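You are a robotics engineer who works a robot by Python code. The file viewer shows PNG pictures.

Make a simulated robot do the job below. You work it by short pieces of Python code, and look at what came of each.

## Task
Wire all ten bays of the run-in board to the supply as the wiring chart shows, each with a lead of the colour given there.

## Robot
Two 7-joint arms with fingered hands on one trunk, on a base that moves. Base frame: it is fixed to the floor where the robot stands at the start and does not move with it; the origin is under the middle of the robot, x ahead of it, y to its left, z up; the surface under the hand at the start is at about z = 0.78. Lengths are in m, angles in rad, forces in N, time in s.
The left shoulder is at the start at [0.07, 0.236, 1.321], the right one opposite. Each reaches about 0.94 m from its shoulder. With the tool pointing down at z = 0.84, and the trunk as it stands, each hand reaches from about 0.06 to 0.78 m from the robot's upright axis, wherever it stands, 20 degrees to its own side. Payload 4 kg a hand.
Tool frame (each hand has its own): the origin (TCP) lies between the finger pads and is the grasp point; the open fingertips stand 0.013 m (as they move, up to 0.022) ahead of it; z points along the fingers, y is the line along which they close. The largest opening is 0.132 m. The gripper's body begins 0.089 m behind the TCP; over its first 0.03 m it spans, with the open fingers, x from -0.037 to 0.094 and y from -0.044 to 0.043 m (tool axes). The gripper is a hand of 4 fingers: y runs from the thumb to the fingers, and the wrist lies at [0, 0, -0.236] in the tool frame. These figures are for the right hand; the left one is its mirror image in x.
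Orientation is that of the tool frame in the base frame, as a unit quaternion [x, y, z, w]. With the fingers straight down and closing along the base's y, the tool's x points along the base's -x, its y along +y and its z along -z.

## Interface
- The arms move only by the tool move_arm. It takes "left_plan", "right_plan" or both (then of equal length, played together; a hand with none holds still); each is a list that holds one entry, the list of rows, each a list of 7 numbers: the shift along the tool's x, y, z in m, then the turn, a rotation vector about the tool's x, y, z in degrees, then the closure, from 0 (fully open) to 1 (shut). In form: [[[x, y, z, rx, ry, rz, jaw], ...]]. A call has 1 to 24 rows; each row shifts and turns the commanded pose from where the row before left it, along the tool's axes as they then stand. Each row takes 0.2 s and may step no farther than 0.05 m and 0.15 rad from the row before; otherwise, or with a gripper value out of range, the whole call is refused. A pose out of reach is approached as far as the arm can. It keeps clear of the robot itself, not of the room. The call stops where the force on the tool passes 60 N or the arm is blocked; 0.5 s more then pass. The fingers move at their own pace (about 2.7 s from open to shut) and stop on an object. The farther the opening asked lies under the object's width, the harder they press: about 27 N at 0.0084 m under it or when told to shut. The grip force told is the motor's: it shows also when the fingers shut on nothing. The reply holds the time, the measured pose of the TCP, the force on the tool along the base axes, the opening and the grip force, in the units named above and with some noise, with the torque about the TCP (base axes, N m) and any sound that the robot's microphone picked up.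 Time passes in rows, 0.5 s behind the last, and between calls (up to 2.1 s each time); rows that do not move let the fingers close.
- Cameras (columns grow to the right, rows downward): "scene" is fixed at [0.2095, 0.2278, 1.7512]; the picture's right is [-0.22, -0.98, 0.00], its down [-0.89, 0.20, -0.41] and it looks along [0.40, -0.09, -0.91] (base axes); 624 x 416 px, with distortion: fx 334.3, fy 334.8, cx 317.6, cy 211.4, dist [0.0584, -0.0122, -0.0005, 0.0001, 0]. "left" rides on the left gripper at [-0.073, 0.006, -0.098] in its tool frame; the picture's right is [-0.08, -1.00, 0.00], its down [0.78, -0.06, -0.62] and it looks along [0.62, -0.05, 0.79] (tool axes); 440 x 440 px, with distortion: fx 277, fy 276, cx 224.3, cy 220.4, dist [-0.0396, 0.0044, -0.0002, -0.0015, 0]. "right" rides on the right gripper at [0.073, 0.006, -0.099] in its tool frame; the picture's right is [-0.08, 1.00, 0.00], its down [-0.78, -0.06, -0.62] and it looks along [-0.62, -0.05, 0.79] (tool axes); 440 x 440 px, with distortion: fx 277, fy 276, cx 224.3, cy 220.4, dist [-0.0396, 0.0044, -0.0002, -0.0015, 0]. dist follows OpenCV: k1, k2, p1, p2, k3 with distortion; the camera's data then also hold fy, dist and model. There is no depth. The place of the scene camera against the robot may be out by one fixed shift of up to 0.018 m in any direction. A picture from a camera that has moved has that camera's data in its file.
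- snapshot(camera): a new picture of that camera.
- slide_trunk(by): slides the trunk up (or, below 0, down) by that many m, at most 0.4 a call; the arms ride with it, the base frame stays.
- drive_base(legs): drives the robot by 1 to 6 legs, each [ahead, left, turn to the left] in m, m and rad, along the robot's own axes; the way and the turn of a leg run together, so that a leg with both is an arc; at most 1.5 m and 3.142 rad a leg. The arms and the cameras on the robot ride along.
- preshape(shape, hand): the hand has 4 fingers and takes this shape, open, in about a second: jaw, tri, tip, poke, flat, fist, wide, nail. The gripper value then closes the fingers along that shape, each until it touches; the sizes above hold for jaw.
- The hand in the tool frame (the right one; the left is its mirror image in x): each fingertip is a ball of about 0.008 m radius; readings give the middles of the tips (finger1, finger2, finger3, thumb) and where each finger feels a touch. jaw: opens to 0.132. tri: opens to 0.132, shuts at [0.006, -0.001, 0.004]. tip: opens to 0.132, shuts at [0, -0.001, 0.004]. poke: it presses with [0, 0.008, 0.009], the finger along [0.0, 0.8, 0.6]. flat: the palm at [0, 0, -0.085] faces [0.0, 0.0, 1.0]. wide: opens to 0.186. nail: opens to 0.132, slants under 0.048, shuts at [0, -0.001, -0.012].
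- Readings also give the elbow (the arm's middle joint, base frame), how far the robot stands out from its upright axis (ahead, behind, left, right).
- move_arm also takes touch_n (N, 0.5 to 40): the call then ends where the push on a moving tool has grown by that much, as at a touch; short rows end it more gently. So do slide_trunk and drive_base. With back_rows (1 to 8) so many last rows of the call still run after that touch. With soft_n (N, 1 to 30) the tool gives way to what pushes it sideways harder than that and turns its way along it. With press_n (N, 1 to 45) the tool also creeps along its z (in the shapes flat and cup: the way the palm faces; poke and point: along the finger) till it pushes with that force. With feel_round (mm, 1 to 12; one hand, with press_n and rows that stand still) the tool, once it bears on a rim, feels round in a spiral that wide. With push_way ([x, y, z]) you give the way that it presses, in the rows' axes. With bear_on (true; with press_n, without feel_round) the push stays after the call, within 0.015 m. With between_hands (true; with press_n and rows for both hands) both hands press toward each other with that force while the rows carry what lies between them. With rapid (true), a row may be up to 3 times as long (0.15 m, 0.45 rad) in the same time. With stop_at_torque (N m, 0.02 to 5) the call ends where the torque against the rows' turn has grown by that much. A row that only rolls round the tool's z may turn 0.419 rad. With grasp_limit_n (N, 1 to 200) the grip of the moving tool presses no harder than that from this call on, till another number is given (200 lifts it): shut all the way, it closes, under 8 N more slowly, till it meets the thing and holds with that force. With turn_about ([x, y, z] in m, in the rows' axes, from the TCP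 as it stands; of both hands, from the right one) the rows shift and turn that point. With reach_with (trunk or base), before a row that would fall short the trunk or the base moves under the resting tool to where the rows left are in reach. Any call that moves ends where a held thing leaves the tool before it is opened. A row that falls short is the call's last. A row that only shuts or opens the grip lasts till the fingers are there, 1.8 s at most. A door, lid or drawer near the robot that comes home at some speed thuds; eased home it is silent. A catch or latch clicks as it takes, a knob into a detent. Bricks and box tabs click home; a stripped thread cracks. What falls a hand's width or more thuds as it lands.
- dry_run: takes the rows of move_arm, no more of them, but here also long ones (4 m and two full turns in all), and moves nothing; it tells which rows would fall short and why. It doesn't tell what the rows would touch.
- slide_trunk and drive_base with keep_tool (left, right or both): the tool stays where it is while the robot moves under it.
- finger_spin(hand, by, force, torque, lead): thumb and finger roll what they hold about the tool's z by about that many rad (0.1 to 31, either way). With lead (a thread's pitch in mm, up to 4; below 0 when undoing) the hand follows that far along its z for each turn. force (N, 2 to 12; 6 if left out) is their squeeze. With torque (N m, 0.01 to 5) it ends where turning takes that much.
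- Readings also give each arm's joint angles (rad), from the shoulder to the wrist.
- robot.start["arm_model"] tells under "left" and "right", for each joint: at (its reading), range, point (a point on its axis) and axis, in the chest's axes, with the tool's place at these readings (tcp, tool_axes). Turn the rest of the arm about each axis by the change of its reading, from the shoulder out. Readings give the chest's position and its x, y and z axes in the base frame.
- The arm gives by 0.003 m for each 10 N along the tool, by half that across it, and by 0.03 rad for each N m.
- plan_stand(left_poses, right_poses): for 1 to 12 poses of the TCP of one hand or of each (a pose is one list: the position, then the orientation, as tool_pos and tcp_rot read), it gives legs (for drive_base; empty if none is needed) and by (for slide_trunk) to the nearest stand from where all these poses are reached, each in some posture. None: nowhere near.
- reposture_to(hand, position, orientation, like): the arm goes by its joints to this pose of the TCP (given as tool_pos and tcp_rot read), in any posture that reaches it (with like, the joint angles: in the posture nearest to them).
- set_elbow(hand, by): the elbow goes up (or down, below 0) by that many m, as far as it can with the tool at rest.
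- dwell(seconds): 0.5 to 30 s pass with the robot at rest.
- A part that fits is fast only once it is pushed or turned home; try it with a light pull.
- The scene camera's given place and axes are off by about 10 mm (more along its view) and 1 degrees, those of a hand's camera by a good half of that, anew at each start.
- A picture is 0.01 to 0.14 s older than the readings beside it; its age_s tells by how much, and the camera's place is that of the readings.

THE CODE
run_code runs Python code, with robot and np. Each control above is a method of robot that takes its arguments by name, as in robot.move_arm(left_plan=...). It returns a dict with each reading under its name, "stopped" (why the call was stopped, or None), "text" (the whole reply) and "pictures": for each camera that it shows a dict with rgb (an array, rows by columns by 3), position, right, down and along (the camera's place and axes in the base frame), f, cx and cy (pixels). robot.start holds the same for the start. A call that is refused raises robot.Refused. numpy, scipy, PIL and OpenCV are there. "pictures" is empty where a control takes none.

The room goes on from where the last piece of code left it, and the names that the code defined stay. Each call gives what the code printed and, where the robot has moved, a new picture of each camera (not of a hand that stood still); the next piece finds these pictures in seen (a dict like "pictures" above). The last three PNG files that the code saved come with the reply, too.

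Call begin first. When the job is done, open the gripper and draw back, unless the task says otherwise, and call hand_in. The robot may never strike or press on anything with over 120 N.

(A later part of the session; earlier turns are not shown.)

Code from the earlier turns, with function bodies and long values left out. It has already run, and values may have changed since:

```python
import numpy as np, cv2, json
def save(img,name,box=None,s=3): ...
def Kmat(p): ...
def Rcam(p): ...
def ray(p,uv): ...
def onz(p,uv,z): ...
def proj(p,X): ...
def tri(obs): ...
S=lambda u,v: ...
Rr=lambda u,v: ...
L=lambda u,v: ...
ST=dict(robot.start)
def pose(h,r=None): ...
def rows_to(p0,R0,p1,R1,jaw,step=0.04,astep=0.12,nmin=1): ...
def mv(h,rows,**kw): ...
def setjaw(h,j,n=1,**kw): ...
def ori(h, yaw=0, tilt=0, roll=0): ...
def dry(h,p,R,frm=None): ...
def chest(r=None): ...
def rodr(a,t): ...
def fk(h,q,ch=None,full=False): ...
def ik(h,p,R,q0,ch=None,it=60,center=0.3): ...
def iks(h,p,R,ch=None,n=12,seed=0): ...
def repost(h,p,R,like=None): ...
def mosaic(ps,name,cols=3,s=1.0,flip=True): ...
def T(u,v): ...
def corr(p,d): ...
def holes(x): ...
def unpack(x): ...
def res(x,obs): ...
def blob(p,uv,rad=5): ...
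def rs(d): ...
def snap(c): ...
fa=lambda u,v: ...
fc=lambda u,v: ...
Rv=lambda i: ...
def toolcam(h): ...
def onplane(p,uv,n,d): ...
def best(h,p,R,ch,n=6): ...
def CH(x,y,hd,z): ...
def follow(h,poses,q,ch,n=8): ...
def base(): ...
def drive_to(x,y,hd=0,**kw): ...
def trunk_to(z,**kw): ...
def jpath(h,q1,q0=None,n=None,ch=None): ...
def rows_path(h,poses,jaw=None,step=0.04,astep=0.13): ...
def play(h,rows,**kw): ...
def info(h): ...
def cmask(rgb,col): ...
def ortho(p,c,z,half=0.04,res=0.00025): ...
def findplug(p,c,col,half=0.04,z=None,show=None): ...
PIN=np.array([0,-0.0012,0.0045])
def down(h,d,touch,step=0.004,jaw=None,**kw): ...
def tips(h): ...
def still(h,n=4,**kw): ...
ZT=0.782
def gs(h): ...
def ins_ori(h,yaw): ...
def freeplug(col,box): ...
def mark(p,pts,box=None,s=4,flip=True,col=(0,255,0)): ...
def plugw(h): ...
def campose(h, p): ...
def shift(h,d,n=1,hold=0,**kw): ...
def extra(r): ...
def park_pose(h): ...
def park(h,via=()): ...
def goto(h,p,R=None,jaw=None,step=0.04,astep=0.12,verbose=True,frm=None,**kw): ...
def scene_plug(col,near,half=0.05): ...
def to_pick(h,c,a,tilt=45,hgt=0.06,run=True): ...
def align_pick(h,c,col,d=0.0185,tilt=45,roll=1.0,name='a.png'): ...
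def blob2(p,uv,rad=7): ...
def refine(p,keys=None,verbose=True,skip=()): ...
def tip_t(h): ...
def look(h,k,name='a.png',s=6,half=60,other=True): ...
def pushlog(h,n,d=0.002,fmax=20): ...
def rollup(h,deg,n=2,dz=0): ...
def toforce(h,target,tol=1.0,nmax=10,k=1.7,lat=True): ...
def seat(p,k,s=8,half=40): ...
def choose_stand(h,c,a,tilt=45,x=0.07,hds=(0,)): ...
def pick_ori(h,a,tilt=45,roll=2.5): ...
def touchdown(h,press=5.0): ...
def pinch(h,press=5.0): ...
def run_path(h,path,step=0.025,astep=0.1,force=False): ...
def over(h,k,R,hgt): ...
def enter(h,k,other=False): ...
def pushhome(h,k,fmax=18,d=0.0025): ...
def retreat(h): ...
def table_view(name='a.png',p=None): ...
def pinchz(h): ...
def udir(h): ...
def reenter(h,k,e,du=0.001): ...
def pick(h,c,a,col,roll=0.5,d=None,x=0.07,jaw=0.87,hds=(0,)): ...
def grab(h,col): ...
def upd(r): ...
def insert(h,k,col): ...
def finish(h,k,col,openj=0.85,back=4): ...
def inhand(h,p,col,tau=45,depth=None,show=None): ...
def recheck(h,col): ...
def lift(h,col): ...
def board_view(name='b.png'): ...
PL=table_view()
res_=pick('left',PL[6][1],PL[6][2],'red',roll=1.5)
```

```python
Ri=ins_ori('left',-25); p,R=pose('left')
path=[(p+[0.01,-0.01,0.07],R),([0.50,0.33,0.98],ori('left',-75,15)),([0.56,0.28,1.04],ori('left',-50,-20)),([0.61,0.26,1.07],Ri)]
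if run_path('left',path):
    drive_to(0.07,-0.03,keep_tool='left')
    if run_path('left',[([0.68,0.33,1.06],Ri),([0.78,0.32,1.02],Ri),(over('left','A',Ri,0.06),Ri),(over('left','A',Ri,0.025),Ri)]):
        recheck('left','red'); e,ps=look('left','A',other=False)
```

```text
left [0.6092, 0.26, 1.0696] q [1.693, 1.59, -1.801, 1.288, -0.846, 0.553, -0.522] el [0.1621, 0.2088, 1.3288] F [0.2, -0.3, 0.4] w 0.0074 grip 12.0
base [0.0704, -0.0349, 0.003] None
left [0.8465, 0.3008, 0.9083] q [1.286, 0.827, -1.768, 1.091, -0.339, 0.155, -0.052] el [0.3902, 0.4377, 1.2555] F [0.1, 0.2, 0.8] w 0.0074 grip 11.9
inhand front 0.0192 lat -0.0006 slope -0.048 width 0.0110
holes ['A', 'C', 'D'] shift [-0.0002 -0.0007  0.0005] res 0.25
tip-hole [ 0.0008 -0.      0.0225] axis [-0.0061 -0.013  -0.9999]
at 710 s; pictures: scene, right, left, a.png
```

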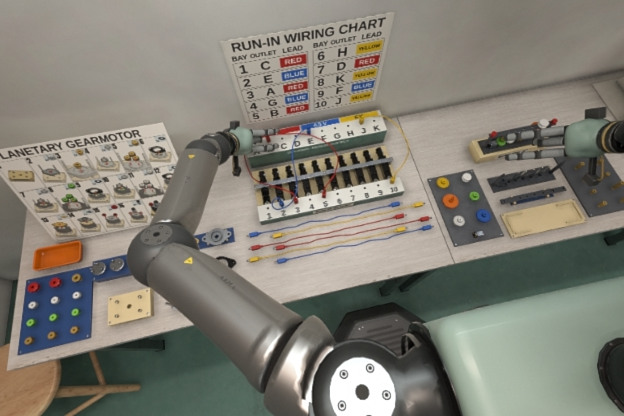

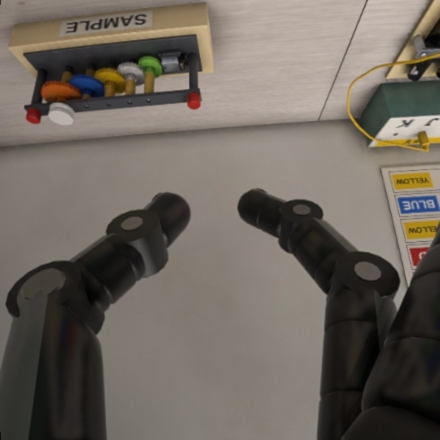

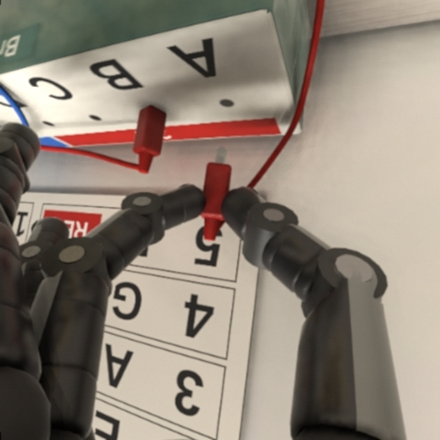

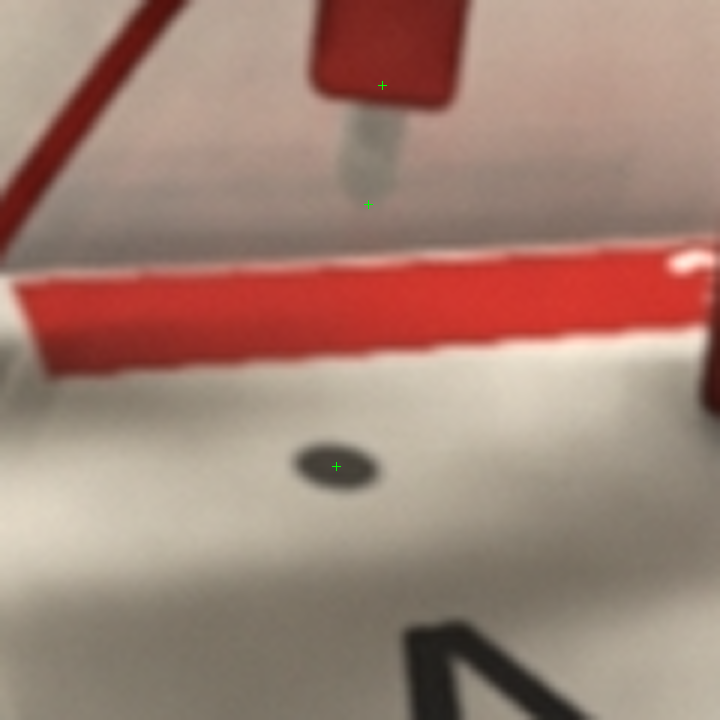

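```python
if insert('left','A','red'): finish('left','A','red')
```

```text
holes ['A', 'C', 'D'] shift [-0.0002 -0.0008  0.0004] res 0.32
tip-hole [ 0.0009 -0.      0.0224] axis [-0.0061 -0.013  -0.9999]
holes ['A', 'C'] shift [ 0.0007 -0.0004  0.0004] res 0.13
tip-hole [-0.0005  0.0017  0.0095] axis [-0.0042 -0.0129 -0.9999]
holes ['A', 'C'] shift [ 0.0002  0.0005 -0.0002] res 0.09
tip-hole [ 0.0002 -0.0002  0.0041] axis [-0.0052 -0.0131 -0.9999]
touch True [-0.74 -0.34  0.77] [None, [-0.0002, 0.0064, 0.0049], None, [0.0007, -0.0057, 0.004]]
holes ['C'] shift [ 0.0008  0.0008 -0.0002] res 0.10
tip-hole [ 0.0003  0.0003 -0.0017] axis [-0.0061 -0.0114 -0.9999]
1.2:3/1 1.3:5/2 3.4:7/2 4.7:10/2 5.4:12/2 8.6:11/3 8.9:14/5 9.7:18/7 10.2:21/7
holes ['C'] shift [0.0002 0.     0.0006] res 0.07
tip-hole [ 0.0011  0.0012 -0.0121] axis [ 0.0093 -0.0202 -0.9998]
toforce 0.5 [(0.8732, np.float64(14.2)), (0.874, np.float64(6.6)), (0.8743, np.float64(2.8)), (0.8743, np.float64(2.8)), (0.8748, np.float64(1.6))] [-0.02 -0.48  1.62]
toforce -3 [(0.875, np.float64(-0.7)), (0.8752, np.float64(-4.2)), (0.8755, np.float64(-5.2)), (0.8755, np.float64(-4.1)), (0.8755, np.float64(-3.8))] [-1.05 -1.03 -3.77]
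reseat [-3.43, -0.41, 10.71]
toforce 2.5 [(0.8746, np.float64(6.0)), (0.8747, np.float64(4.1)), (0.8744, np.float64(2.6))] [ 1.31 -0.8   2.6 ]
open 0.0196 [0.57, -0.48, 0.82] HELD
None [-0.2, 0.4, 0.2]
at 747 s; pictures: scene, left, a.png, b.png, c.png
```

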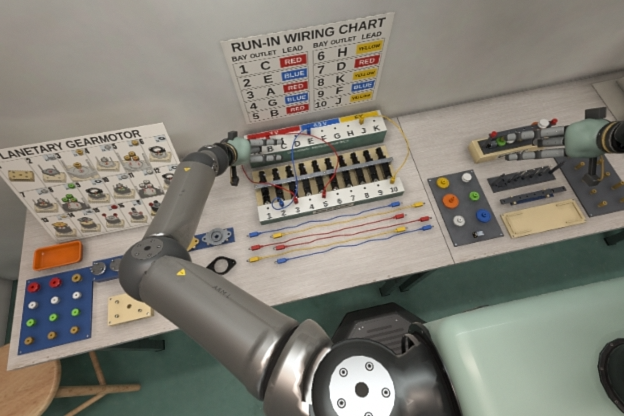

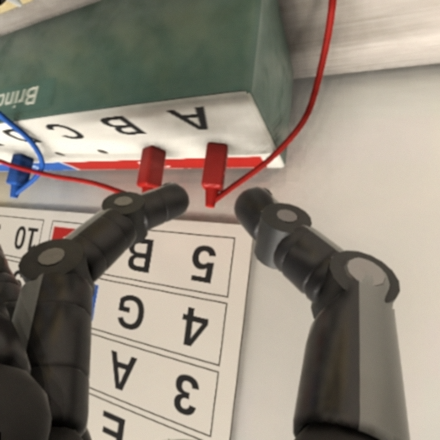

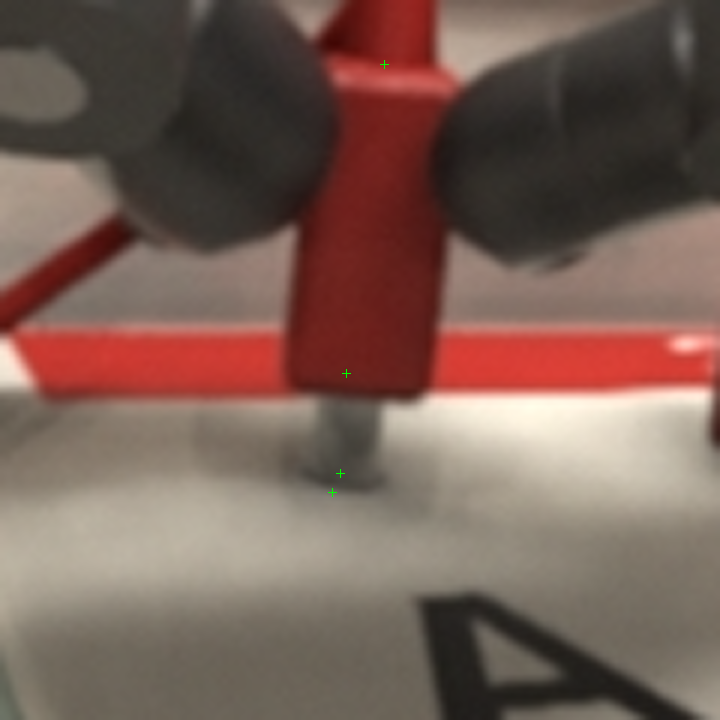

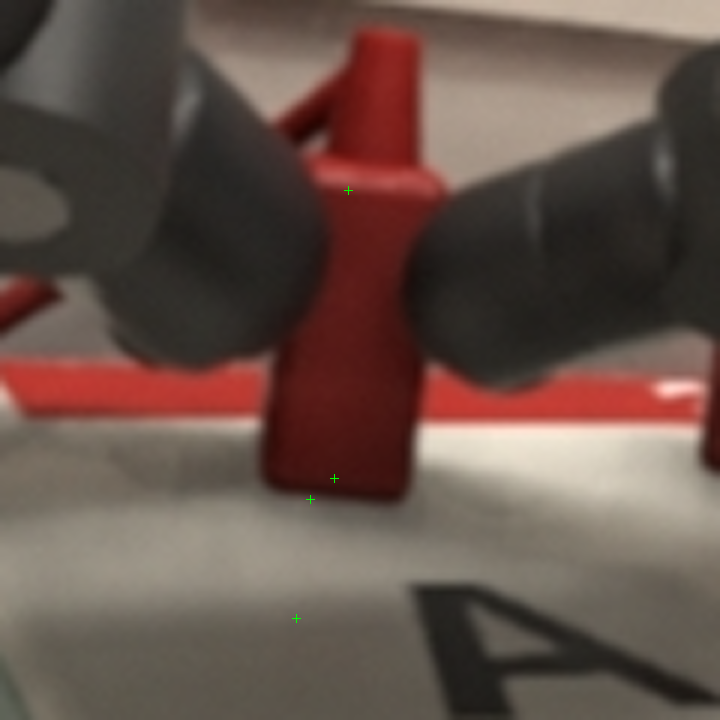

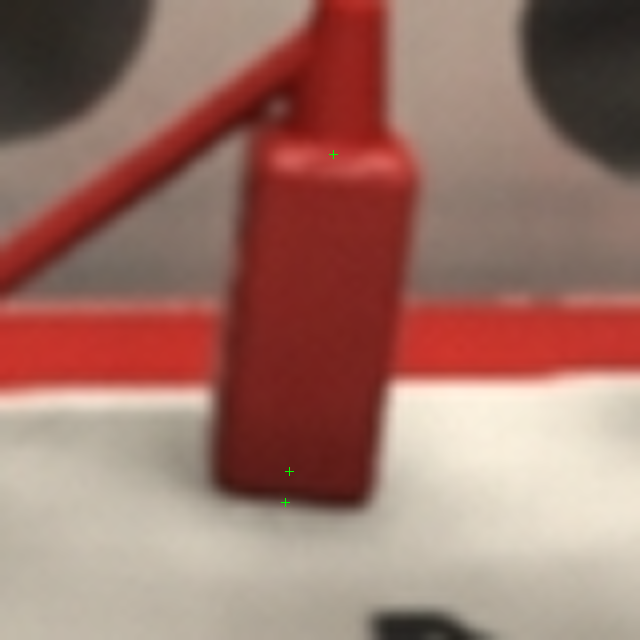

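```python
retreat('left'); drive_to(0.06,0.12); PL=table_view(); board_view()
```

```text
left [0.5394, 0.3278, 1.081] q [1.588, 1.553, -1.515, 2.457, -1.218, -0.414, 0.833] el [0.1788, 0.5493, 1.3326] F [0.3, -0.5, 0.4] w 0.0196 grip 0.0
base [0.0645, 0.1268, -0.005] None
0 blue [ 0.48  -0.163] [ 0.06 -1.  ]
1 yellow [ 0.491 -0.084] [ 0.05 -1.  ]
2 red [ 0.508 -0.166] [ 0.04 -1.  ]
3 red [ 0.534 -0.094] [ 0.02 -1.  ]
4 yellow [ 0.558 -0.164] [ 0.05 -1.  ]
5 blue [ 0.576 -0.094] [ 0.02 -1.  ]
6 blue [0.475 0.286] [0.01 1.  ]
7 yellow [0.496 0.364] [-0.  1.]
8 red [0.516 0.283] [0.04 1.  ]
9 red [0.532 0.355] [-0.  1.]
10 yellow [0.554 0.284] [0. 1.]
11 blue [0.574 0.354] [0.02 1.  ]
at 752 s; pictures: scene, right, left, a.png, b.png
```

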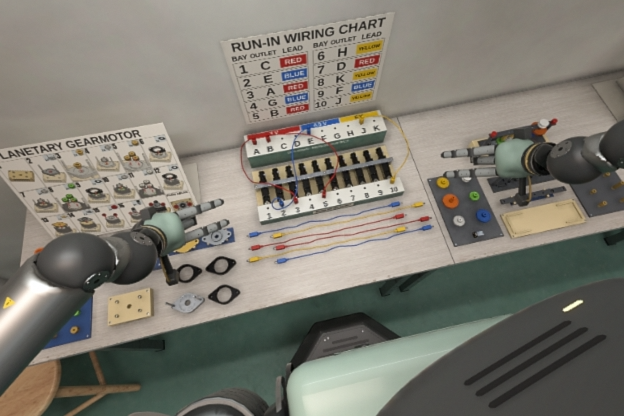

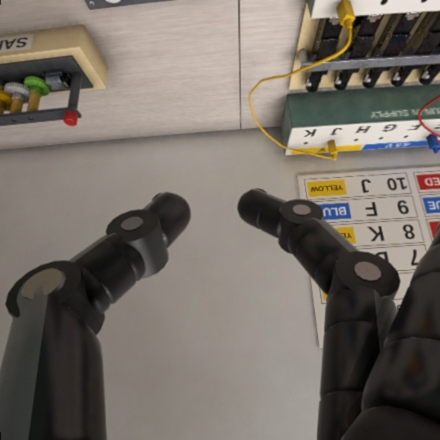

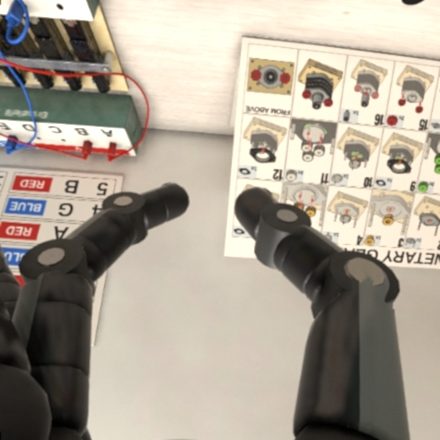

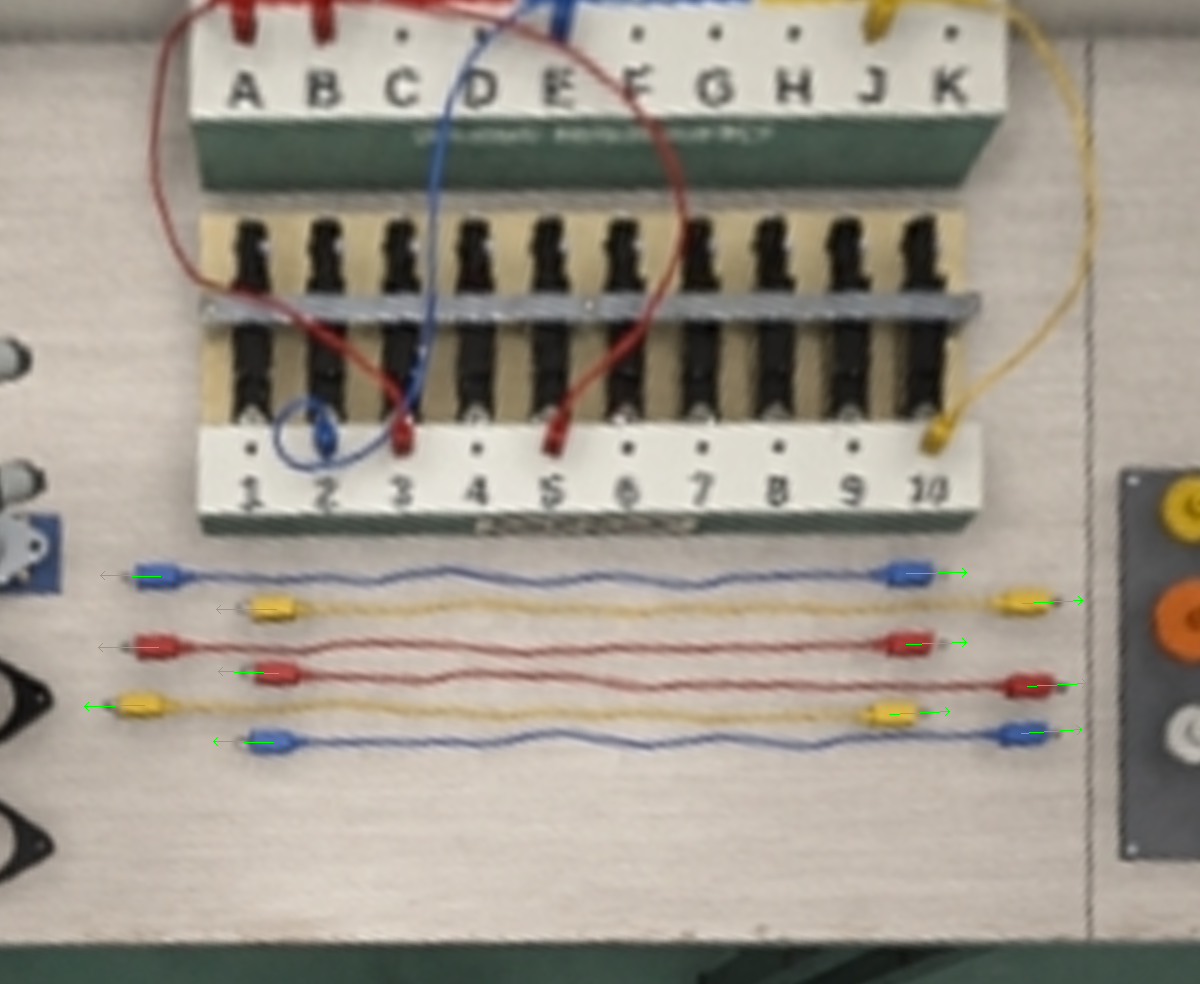

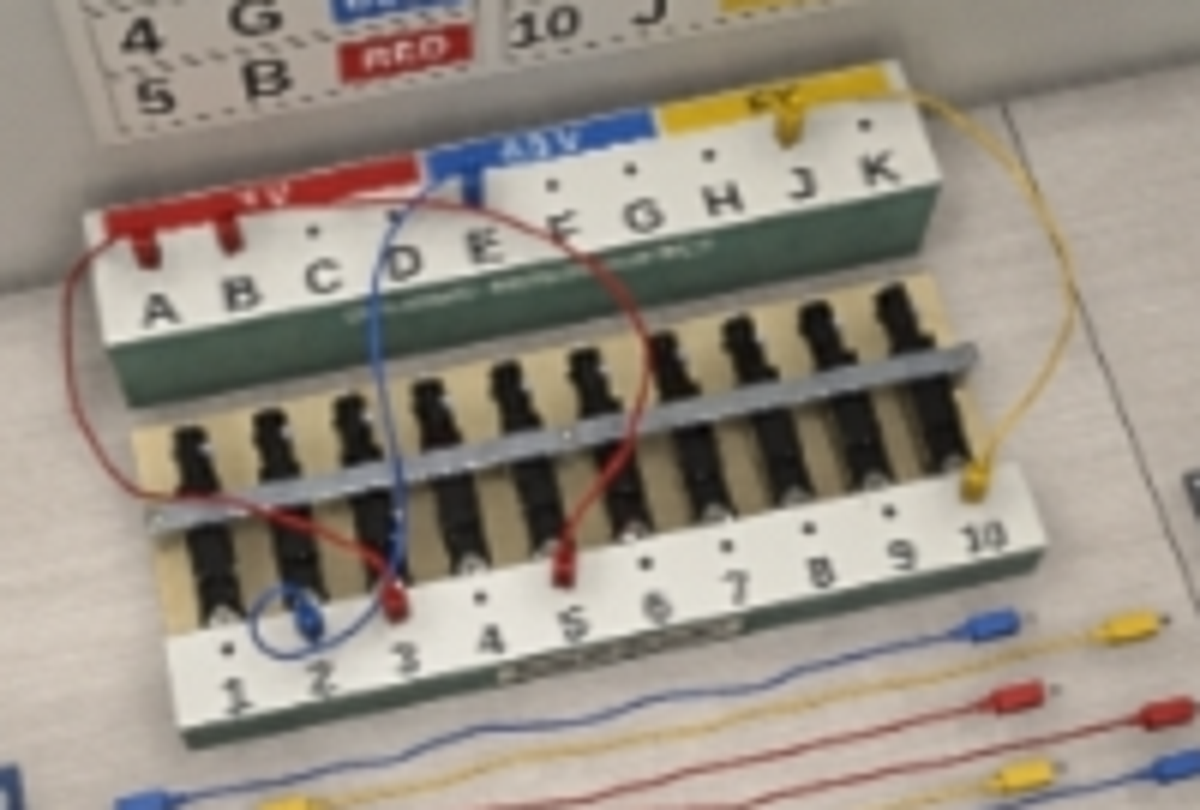

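```python
res_=pick('left',PL[6][1],PL[6][2],'blue',roll=2.0,d=0.0195)
if res_ and res_[2]<0.793: grab('left','blue')
```

```text
[(np.float64(0.09), np.float64(-0.214), 0, np.float64(1.83)), (np.float64(0.18), np.float64(-0.264), 0, np.float64(1.77)), (np.float64(0.29), np.float64(-0.314), 0, np.float64(1.68)), (np.float64(0.42), np.float64(-0.364), 0, np.float64(1.56)), (np.float64(0.33), np.float64(-0.414), 0, np.float64(1.42)), (np.float64(0.42), np.float64(-0.464), 0, np.float64(1.28))]
base [0.0684, -0.3813, -0.006] None
[ 0.08  0.93 -0.17  1.45 -1.24 -1.41 -1.8 ] 0.0 0.22
every row is in reach
[[0.58, 0.0, 1.09], [0.62, 0.03, 1.09], [0.65, 0.06, 1.07], [0.66, 0.09, 1.05], [0.66, 0.13, 1.01], [0.63, 0.18, 0.96], [0.57, 0.22, 0.9], [0.47, 0.27, 0.84]]
left [0.4762, 0.272, 0.841] q [1.253, 1.148, -1.967, 1.48, -1.25, -0.784, -1.049] el [0.2979, 0.1547, 1.2661] F [0.1, -0.7, -0.1] w 0.0233 grip 0.1
plug [0.4753 0.2919 0.788 ] [-0.012   0.9999  0.    ] 0.011
plug [0.4736 0.2905 0.788 ] [-0.0156  0.9999  0.    ] 0.011
plug [0.4727 0.2914 0.788 ] [-0.0075  1.      0.    ] 0.0109 rest [0.0003 0.0013 0.    ]
touch True tips z [0.8227 0.7924 0.7889 0.7922] touch [None, None, None, [0.006, -0.0192, 0.0148]]
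pinch z 0.7917 [0.42, 0.58, 6.85] [0.07, -0.09, 0.01] [0.8218 0.792  0.7903 0.792 ]
772.6 [-0.0226  0.0847  0.0005  0.0002  0.0105  0.0056  0.0231  0.0949 -0.0054  0.0002 -0.0145  0.0029] 5.0 0.0091 [None, [-0.0003, 0.0046, 0.0044], [0.0285, 0.0949, -0.0008], [0.0033, -0.013, 0.0101]]
z 0.7922 [0.94, 0.06, 7.5] [-0.01, 0.11, -0.01]
776.2 [-0.0239  0.0774  0.0034  0.      0.0103  0.0057  0.0233  0.0783  0.0033  0.     -0.0143  0.004 ] 12.4 0.0082 [None, [-0.0003, 0.005, 0.0043], None, [-0.0006, -0.007, 0.004]]
inhand front 0.0188 lat -0.0003 slope -0.042 width 0.0109
at 776 s; pictures: scene, right, left, a.png, b.png
```

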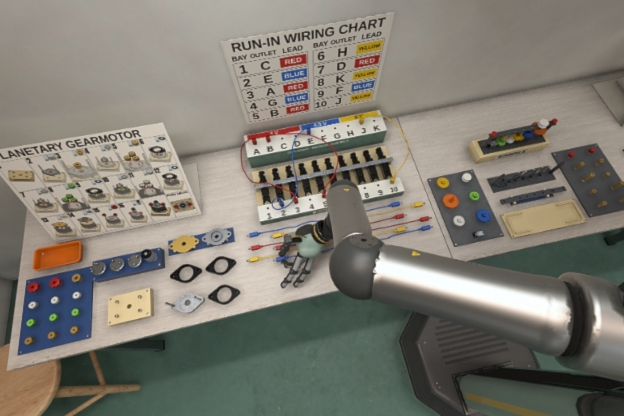

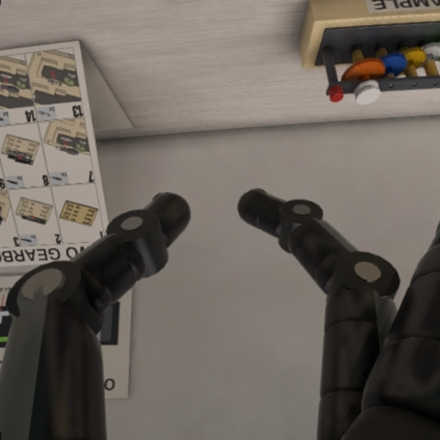

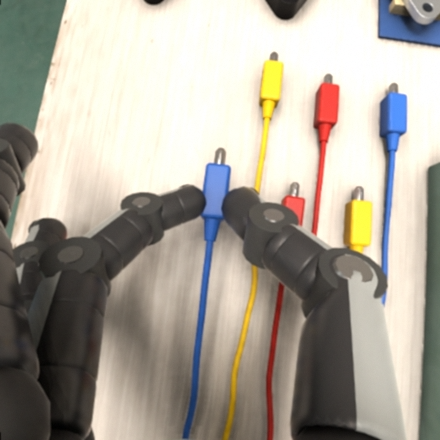

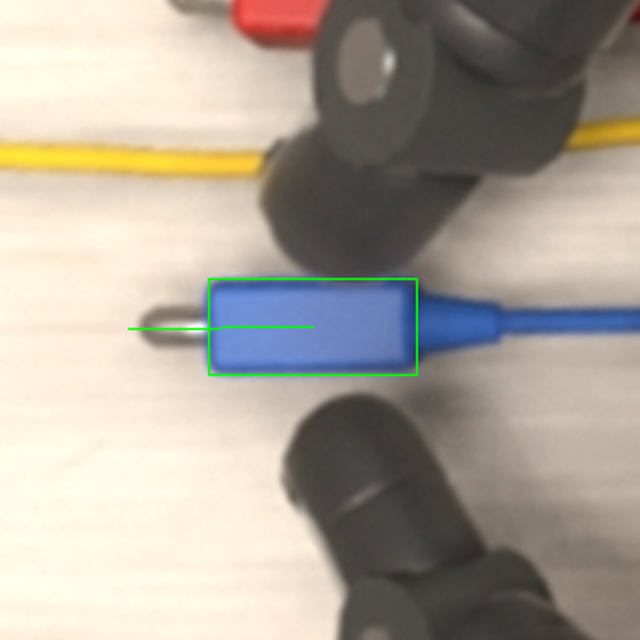

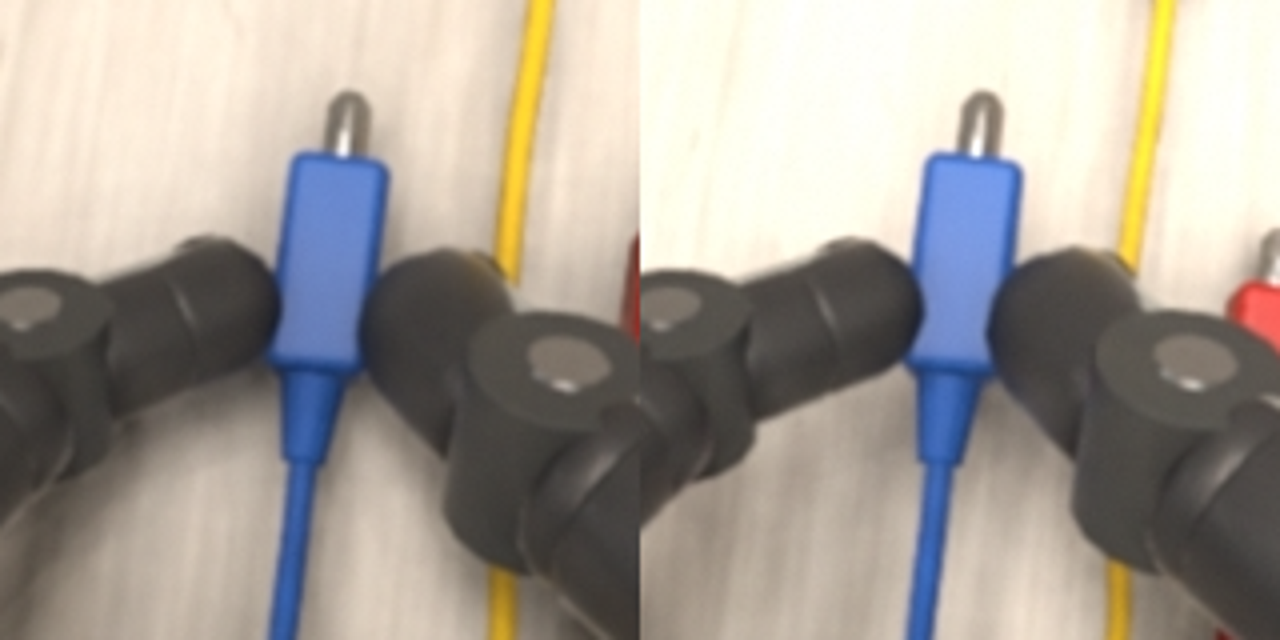

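```python
Ri=ins_ori('left',-25); p,R=pose('left')
path=[(p+[0.01,-0.03,0.06],R),([0.51,0.18,0.99],ori('left',-75,15)),([0.56,0.08,1.04],ori('left',-50,-20)),([0.61,-0.02,1.02],Ri),(over('left','9',Ri,0.07),Ri),(over('left','9',Ri,0.025),Ri)]
if run_path('left',path):
    recheck('left','blue'); e,ps=look('left','9',other=False)
```

```text
left [0.6311, -0.0512, 0.8724] q [1.368, 1.276, -2.157, 1.836, -0.014, -0.178, -0.108] el [0.2605, 0.1761, 1.2851] F [-0.9, 0.6, -0.7] w 0.0085 grip 12.7
inhand front 0.0188 lat -0.0005 slope -0.053 width 0.0109
holes ['8', '9'] shift [ 0.0006  0.0004 -0.0001] res 0.21
tip-hole [0.0005 0.0005 0.0234] axis [ 0.0051  0.0115 -0.9999]
at 784 s; pictures: scene, left, a.png
```

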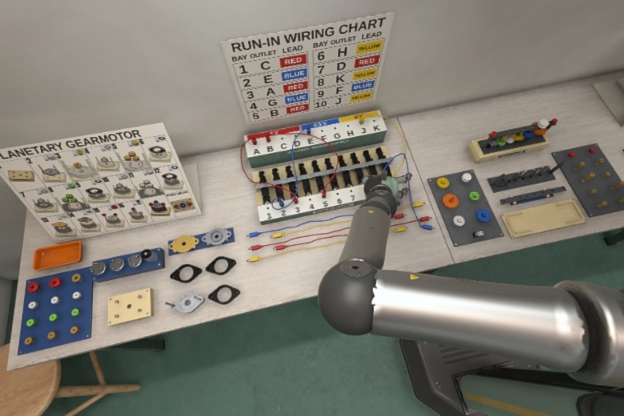

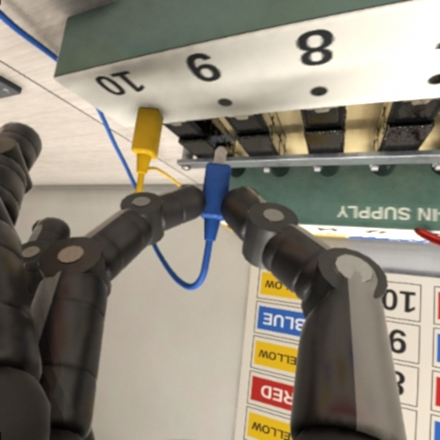

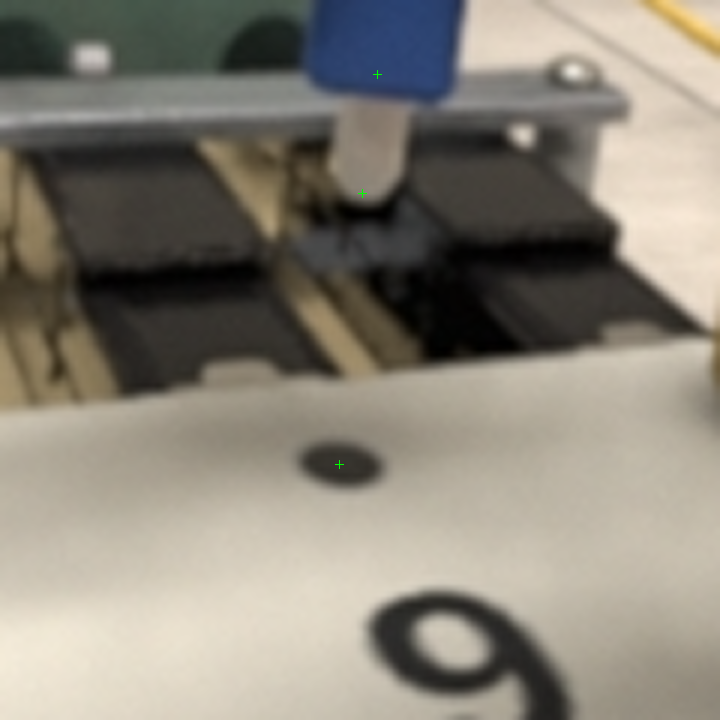

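```python
if insert('left','9','blue') and finish('left','9','blue'):
    retreat('left'); drive_to(0.06,0.12); PL=table_view()
```

```text
holes ['8', '9'] shift [ 0.0006  0.0004 -0.0001] res 0.21
tip-hole [0.0005 0.0005 0.0234] axis [ 0.0051  0.0115 -0.9999]
holes ['8', '9'] shift [-0.0001 -0.0005  0.0004] res 0.30
tip-hole [-0.0006  0.0003  0.0097] axis [ 0.0064  0.0088 -0.9999]
holes ['8', '9'] shift [ 0.0002 -0.0005  0.001 ] res 0.32
tip-hole [-0.0002 -0.0002  0.0035] axis [ 0.007   0.011  -0.9999]
touch True [-0.25  0.69  0.15] [None, [-0.0001, 0.0048, 0.0036], None, [0.0, -0.0065, 0.0039]]
no holes seen
tip-hole [-0.0007 -0.0001 -0.0021] axis [ 0.0052  0.0098 -0.9999]
1.1:4/1 2.5:5/1 2.3:8/2 4.2:12/3 5.7:14/4 9.0:13/4 9.5:16/4 8.5:21/6
no holes seen
tip-hole [ 0.0002  0.0003 -0.0106] axis [ 0.0215  0.0037 -0.9998]
toforce 0.5 [(0.8385, np.float64(13.0)), (0.839, np.float64(4.6)), (0.8394, np.float64(2.1)), (0.8383, np.float64(0.3))] [ 0.56 -0.25  0.29]
toforce -3 [(0.8386, np.float64(-2.4))] [ 0.41 -0.87 -2.42]
reseat [-2.84, 1.26, 12.13]
toforce 2.5 [(0.8381, np.float64(5.2)), (0.8391, np.float64(2.4))] [ 0.08 -0.15  2.4 ]
open 0.0202 [-0.13, 0.17, 0.91] HELD
None [0.3, 0.2, 0.0]
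left [0.5404, -0.0238, 1.0789] q [1.682, 1.546, -1.595, 2.438, -1.225, -0.405, 0.826] el [0.1818, 0.1955, 1.3277] F [0.2, 0.4, -0.3] w 0.0203 grip 0.1
base [0.0603, 0.1219, 0.004] None
0 blue [ 0.481 -0.165] [-0.37 -0.93]
1 yellow [ 0.491 -0.084] [ 0.04 -1.  ]
2 red [ 0.508 -0.166] [ 0.05 -1.  ]
3 red [ 0.534 -0.094] [ 0.02 -1.  ]
4 yellow [ 0.558 -0.165] [ 0.05 -1.  ]
5 blue [ 0.576 -0.094] [ 0.02 -1.  ]
6 yellow [0.496 0.364] [0.01 1.  ]
7 red [0.516 0.283] [0.04 1.  ]
8 red [0.532 0.355] [-0.01  1.  ]
9 yellow [0.554 0.284] [-0.  1.]
10 blue [0.574 0.354] [-0.  1.]
at 818 s; pictures: scene, right, left, b.png, c.png, a.png
```

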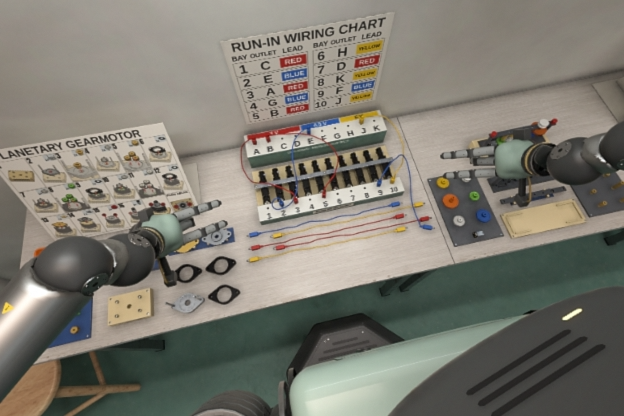

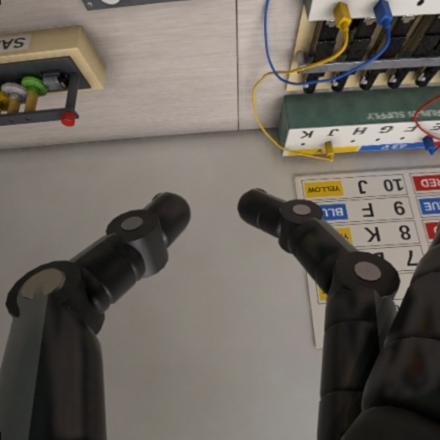

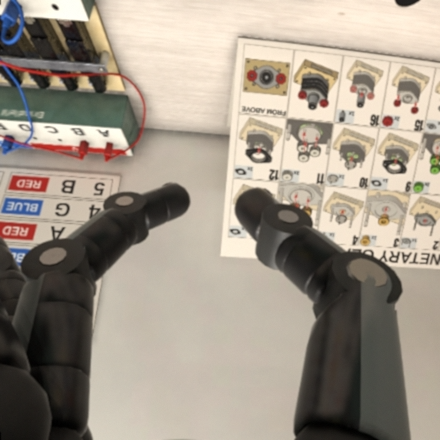

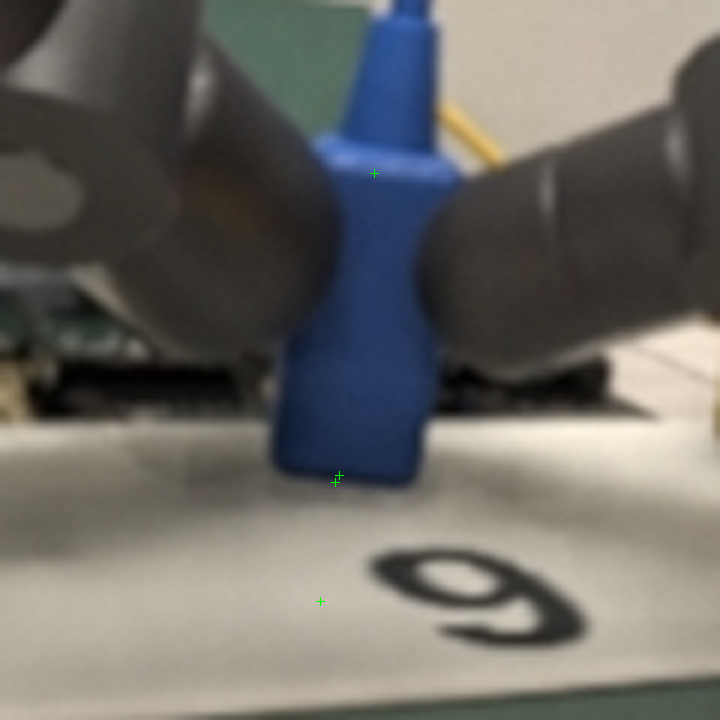

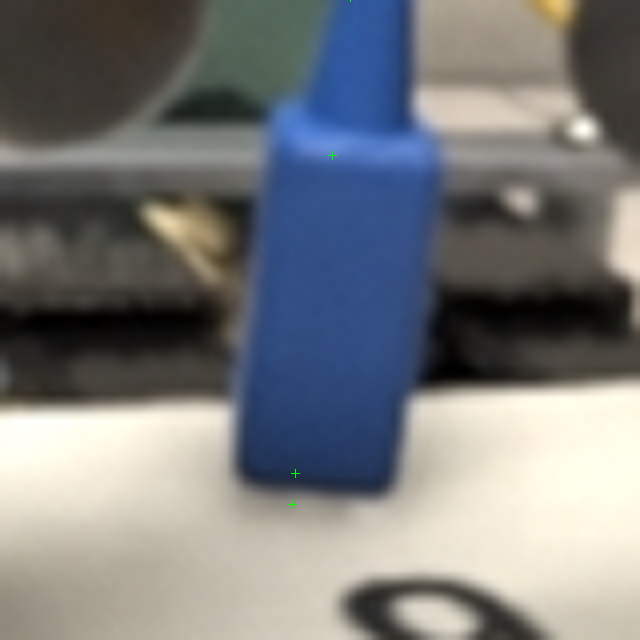

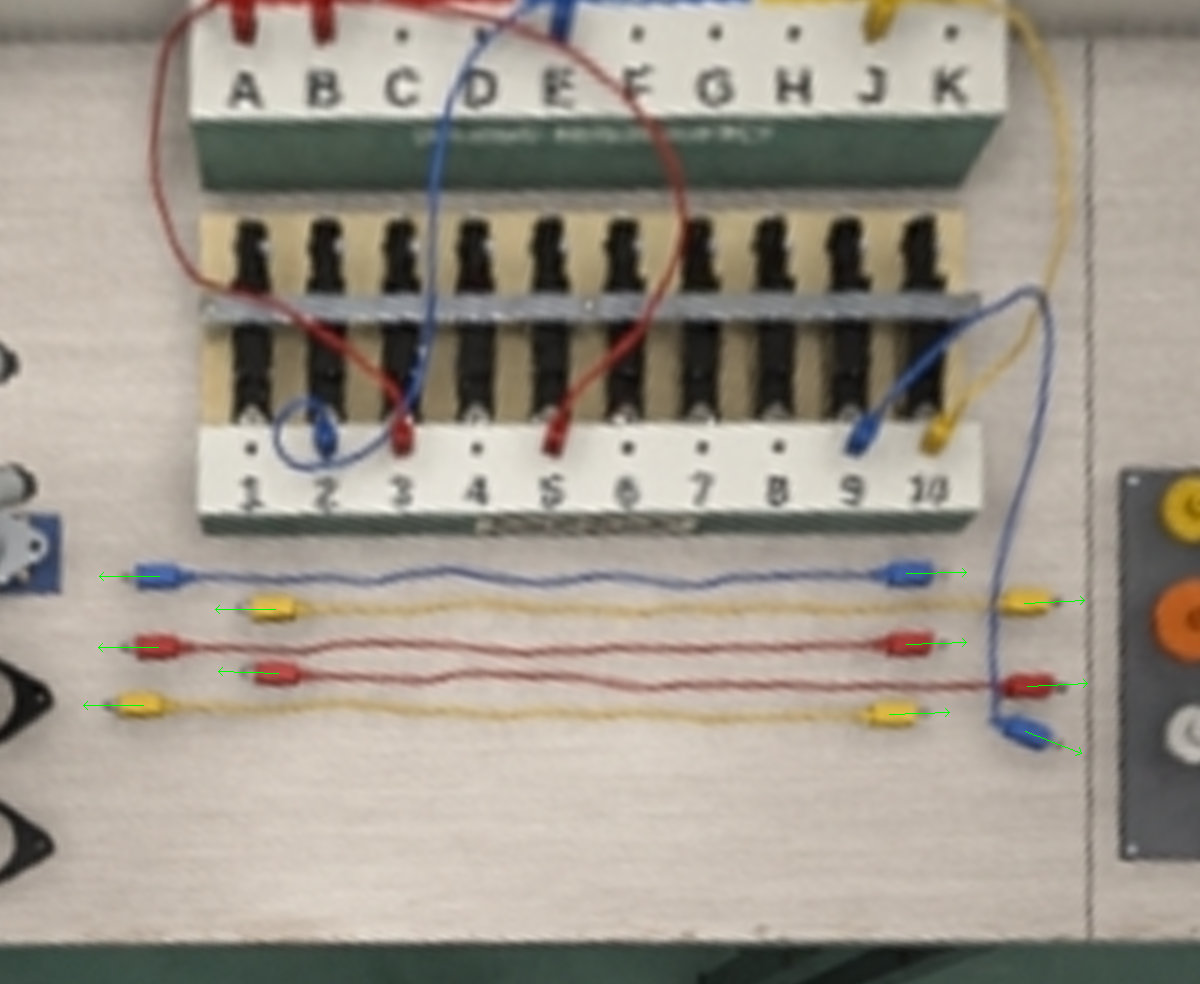

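```python
def approach(h,c,a,x=0.07,hds=(0,)):
    m,y,hd,_=choose_stand(h,c,a,x=x,hds=hds); drive_to(x,y,hd); setjaw(h,0.82); return to_pick(h,c,a)
def hover(h,c,a,col,roll,d,jaw=0.87,fixa=None):
    for hgt in (0.04,0.022):
        p=snap(h); f=findplug(p,c,col,show='a.png'); c,a2,w=f
        if w>0.0106: a=a2
        Rk=pick_ori(h,a if fixa is None else fixa,45,roll); g=c-a*(d-0.013); print('plug',c,a2,round(w,4))
        goto(h,np.r_[g[:2],ZT+hgt]-Rk.apply(PIN),Rk,frm=campose(h,p),step=0.015,verbose=False)
    setjaw(h,jaw,2)
    p=snap(h); c,a2,w=findplug(p,c,col,show='a.png'); g=c-a*(d-0.013); pc,Rc=campose(h,p); e=g-(pc+Rc.apply(PIN)); e[2]=0
    print('plug',c,a2,round(w,4),'rest',e)
    if np.linalg.norm(e)>0.0006: shift(h,e,1,1)
    return c,a
def settle(h):
    setjaw(h,0.885,2); touchdown(h)
    for i in range(4):
        r=shift(h,[0,0,-0.0012],1,3); F=r[h+'_mean force']
        if F[2]>4: break
    p,z=pinchz(h); print('pinch z',z,F,ST[h+'_ft_torque'],tips(h)[:,2]); save(p['rgb'][125:285,135:295],'b.png',None,4); return z
a0=np.array([-0.15,-1,0]); a0/=np.linalg.norm(a0)
if approach('right',PL[0][1],a0):
    c,a=hover('right',PL[0][1],PL[0][2],'blue',2.0,0.014,jaw=0.85,fixa=a0)
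```

```text
[(np.float64(-0.02), np.float64(0.335), 0, np.float64(1.77)), (np.float64(0.07), np.float64(0.385), 0, np.float64(1.7)), (np.float64(0.16), np.float64(0.435), 0, np.float64(1.61)), (np.float64(0.27), np.float64(0.485), 0, np.float64(1.49)), (np.float64(0.4), np.float64(0.535), 0, np.float64(1.34)), (np.float64(0.33), np.float64(0.585), 0, np.float64(1.15))]
base [0.0714, 0.5337, -0.004] None
[ 0.16  0.82 -0.03  1.3  -1.13 -1.55 -1.98] 0.0 0.33
every row is in reach
[[0.6, 0.15, 1.1], [0.65, 0.12, 1.1], [0.68, 0.08, 1.1], [0.7, 0.04, 1.08], [0.69, -0.01, 1.04], [0.66, -0.07, 0.98], [0.59, -0.12, 0.91], [0.48, -0.15, 0.84]]
right [0.4822, -0.1521, 0.8428] q [1.122, 1.091, -1.723, 1.258, -1.346, -0.752, -1.075] el [0.3056, -0.0003, 1.2403] F [0.3, 0.5, 0.0] w 0.0241 grip 0.0
plug [ 0.4778 -0.1645  0.788 ] [-0.3598 -0.933   0.    ] 0.0113
plug [ 0.4778 -0.1651  0.788 ] [-0.3604 -0.9328  0.    ] 0.0114
plug [ 0.4779 -0.1655  0.788 ] [-0.3612 -0.9325  0.    ] 0.0114 rest [-0.0007 -0.0009  0.    ]
at 830 s; pictures: scene, right, left, a.png
```

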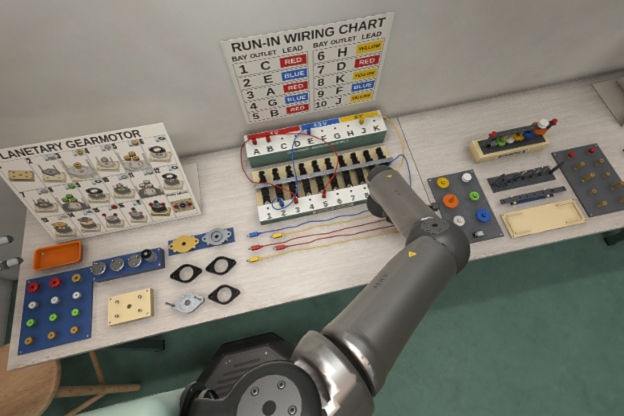

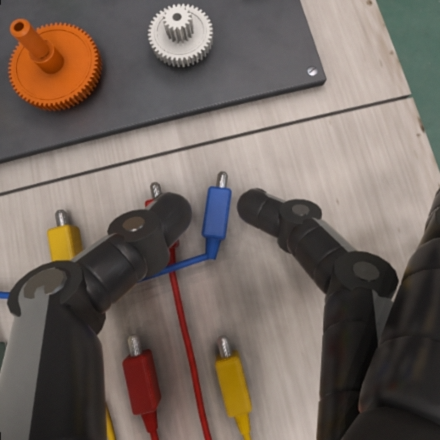

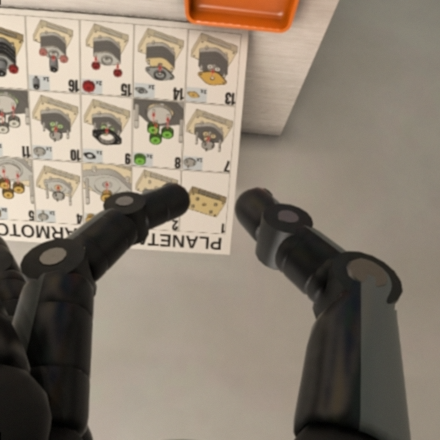

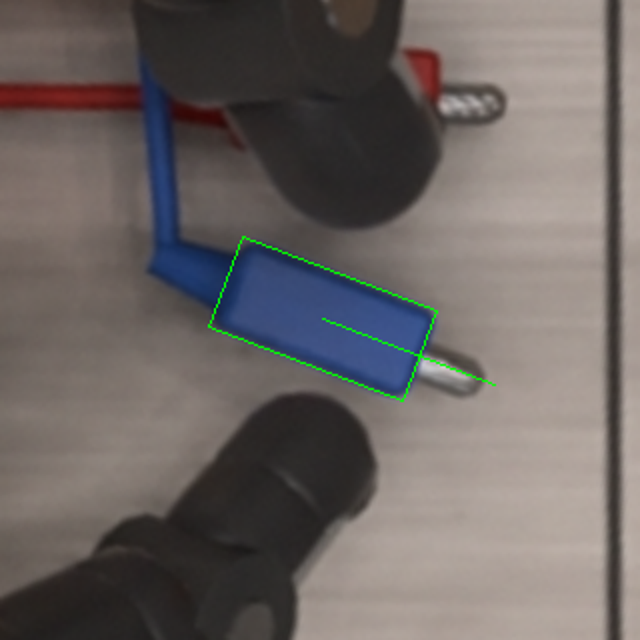

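```python
shift('right',[-0.0035,0.003,0],1,1)
r=down('right',0.014,2.0,step=0.001); p1,z=pinchz('right'); print(r['stopped'] is not None,z,ST.get('right_touch'))
shift('right',[0,0,0.0008],1); shift('right',[-0.007,0,0],4,1)
r=down('right',0.006,2.0,step=0.001); p2,z=pinchz('right'); print(r['stopped'] is not None,z,ST.get('right_touch'))
shift('right',[0,0,0.001],1); shift('right',[-0.016,0,0],6,1); p3=snap('right')
shift('right',[0.003,0,0],1); shift('right',[0,0,0.02],3,1)
save(np.hstack([p['rgb'][125:285,135:295] for p in (p1,p2,p3)]),'b.png',None,3)
print(findplug(snap('right'),c+[-0.02,0,0],'blue',show='a.png'))
```

```text
True 0.7983 None
True 0.7978 [None, None, None, [-0.005, -0.0145, 0.0082]]
(array([ 0.4591, -0.1651,  0.788 ]), array([-0.3546, -0.935 ,  0.    ]), np.float64(0.01161328125))
at 840 s; pictures: scene, right, b.png, a.png
```

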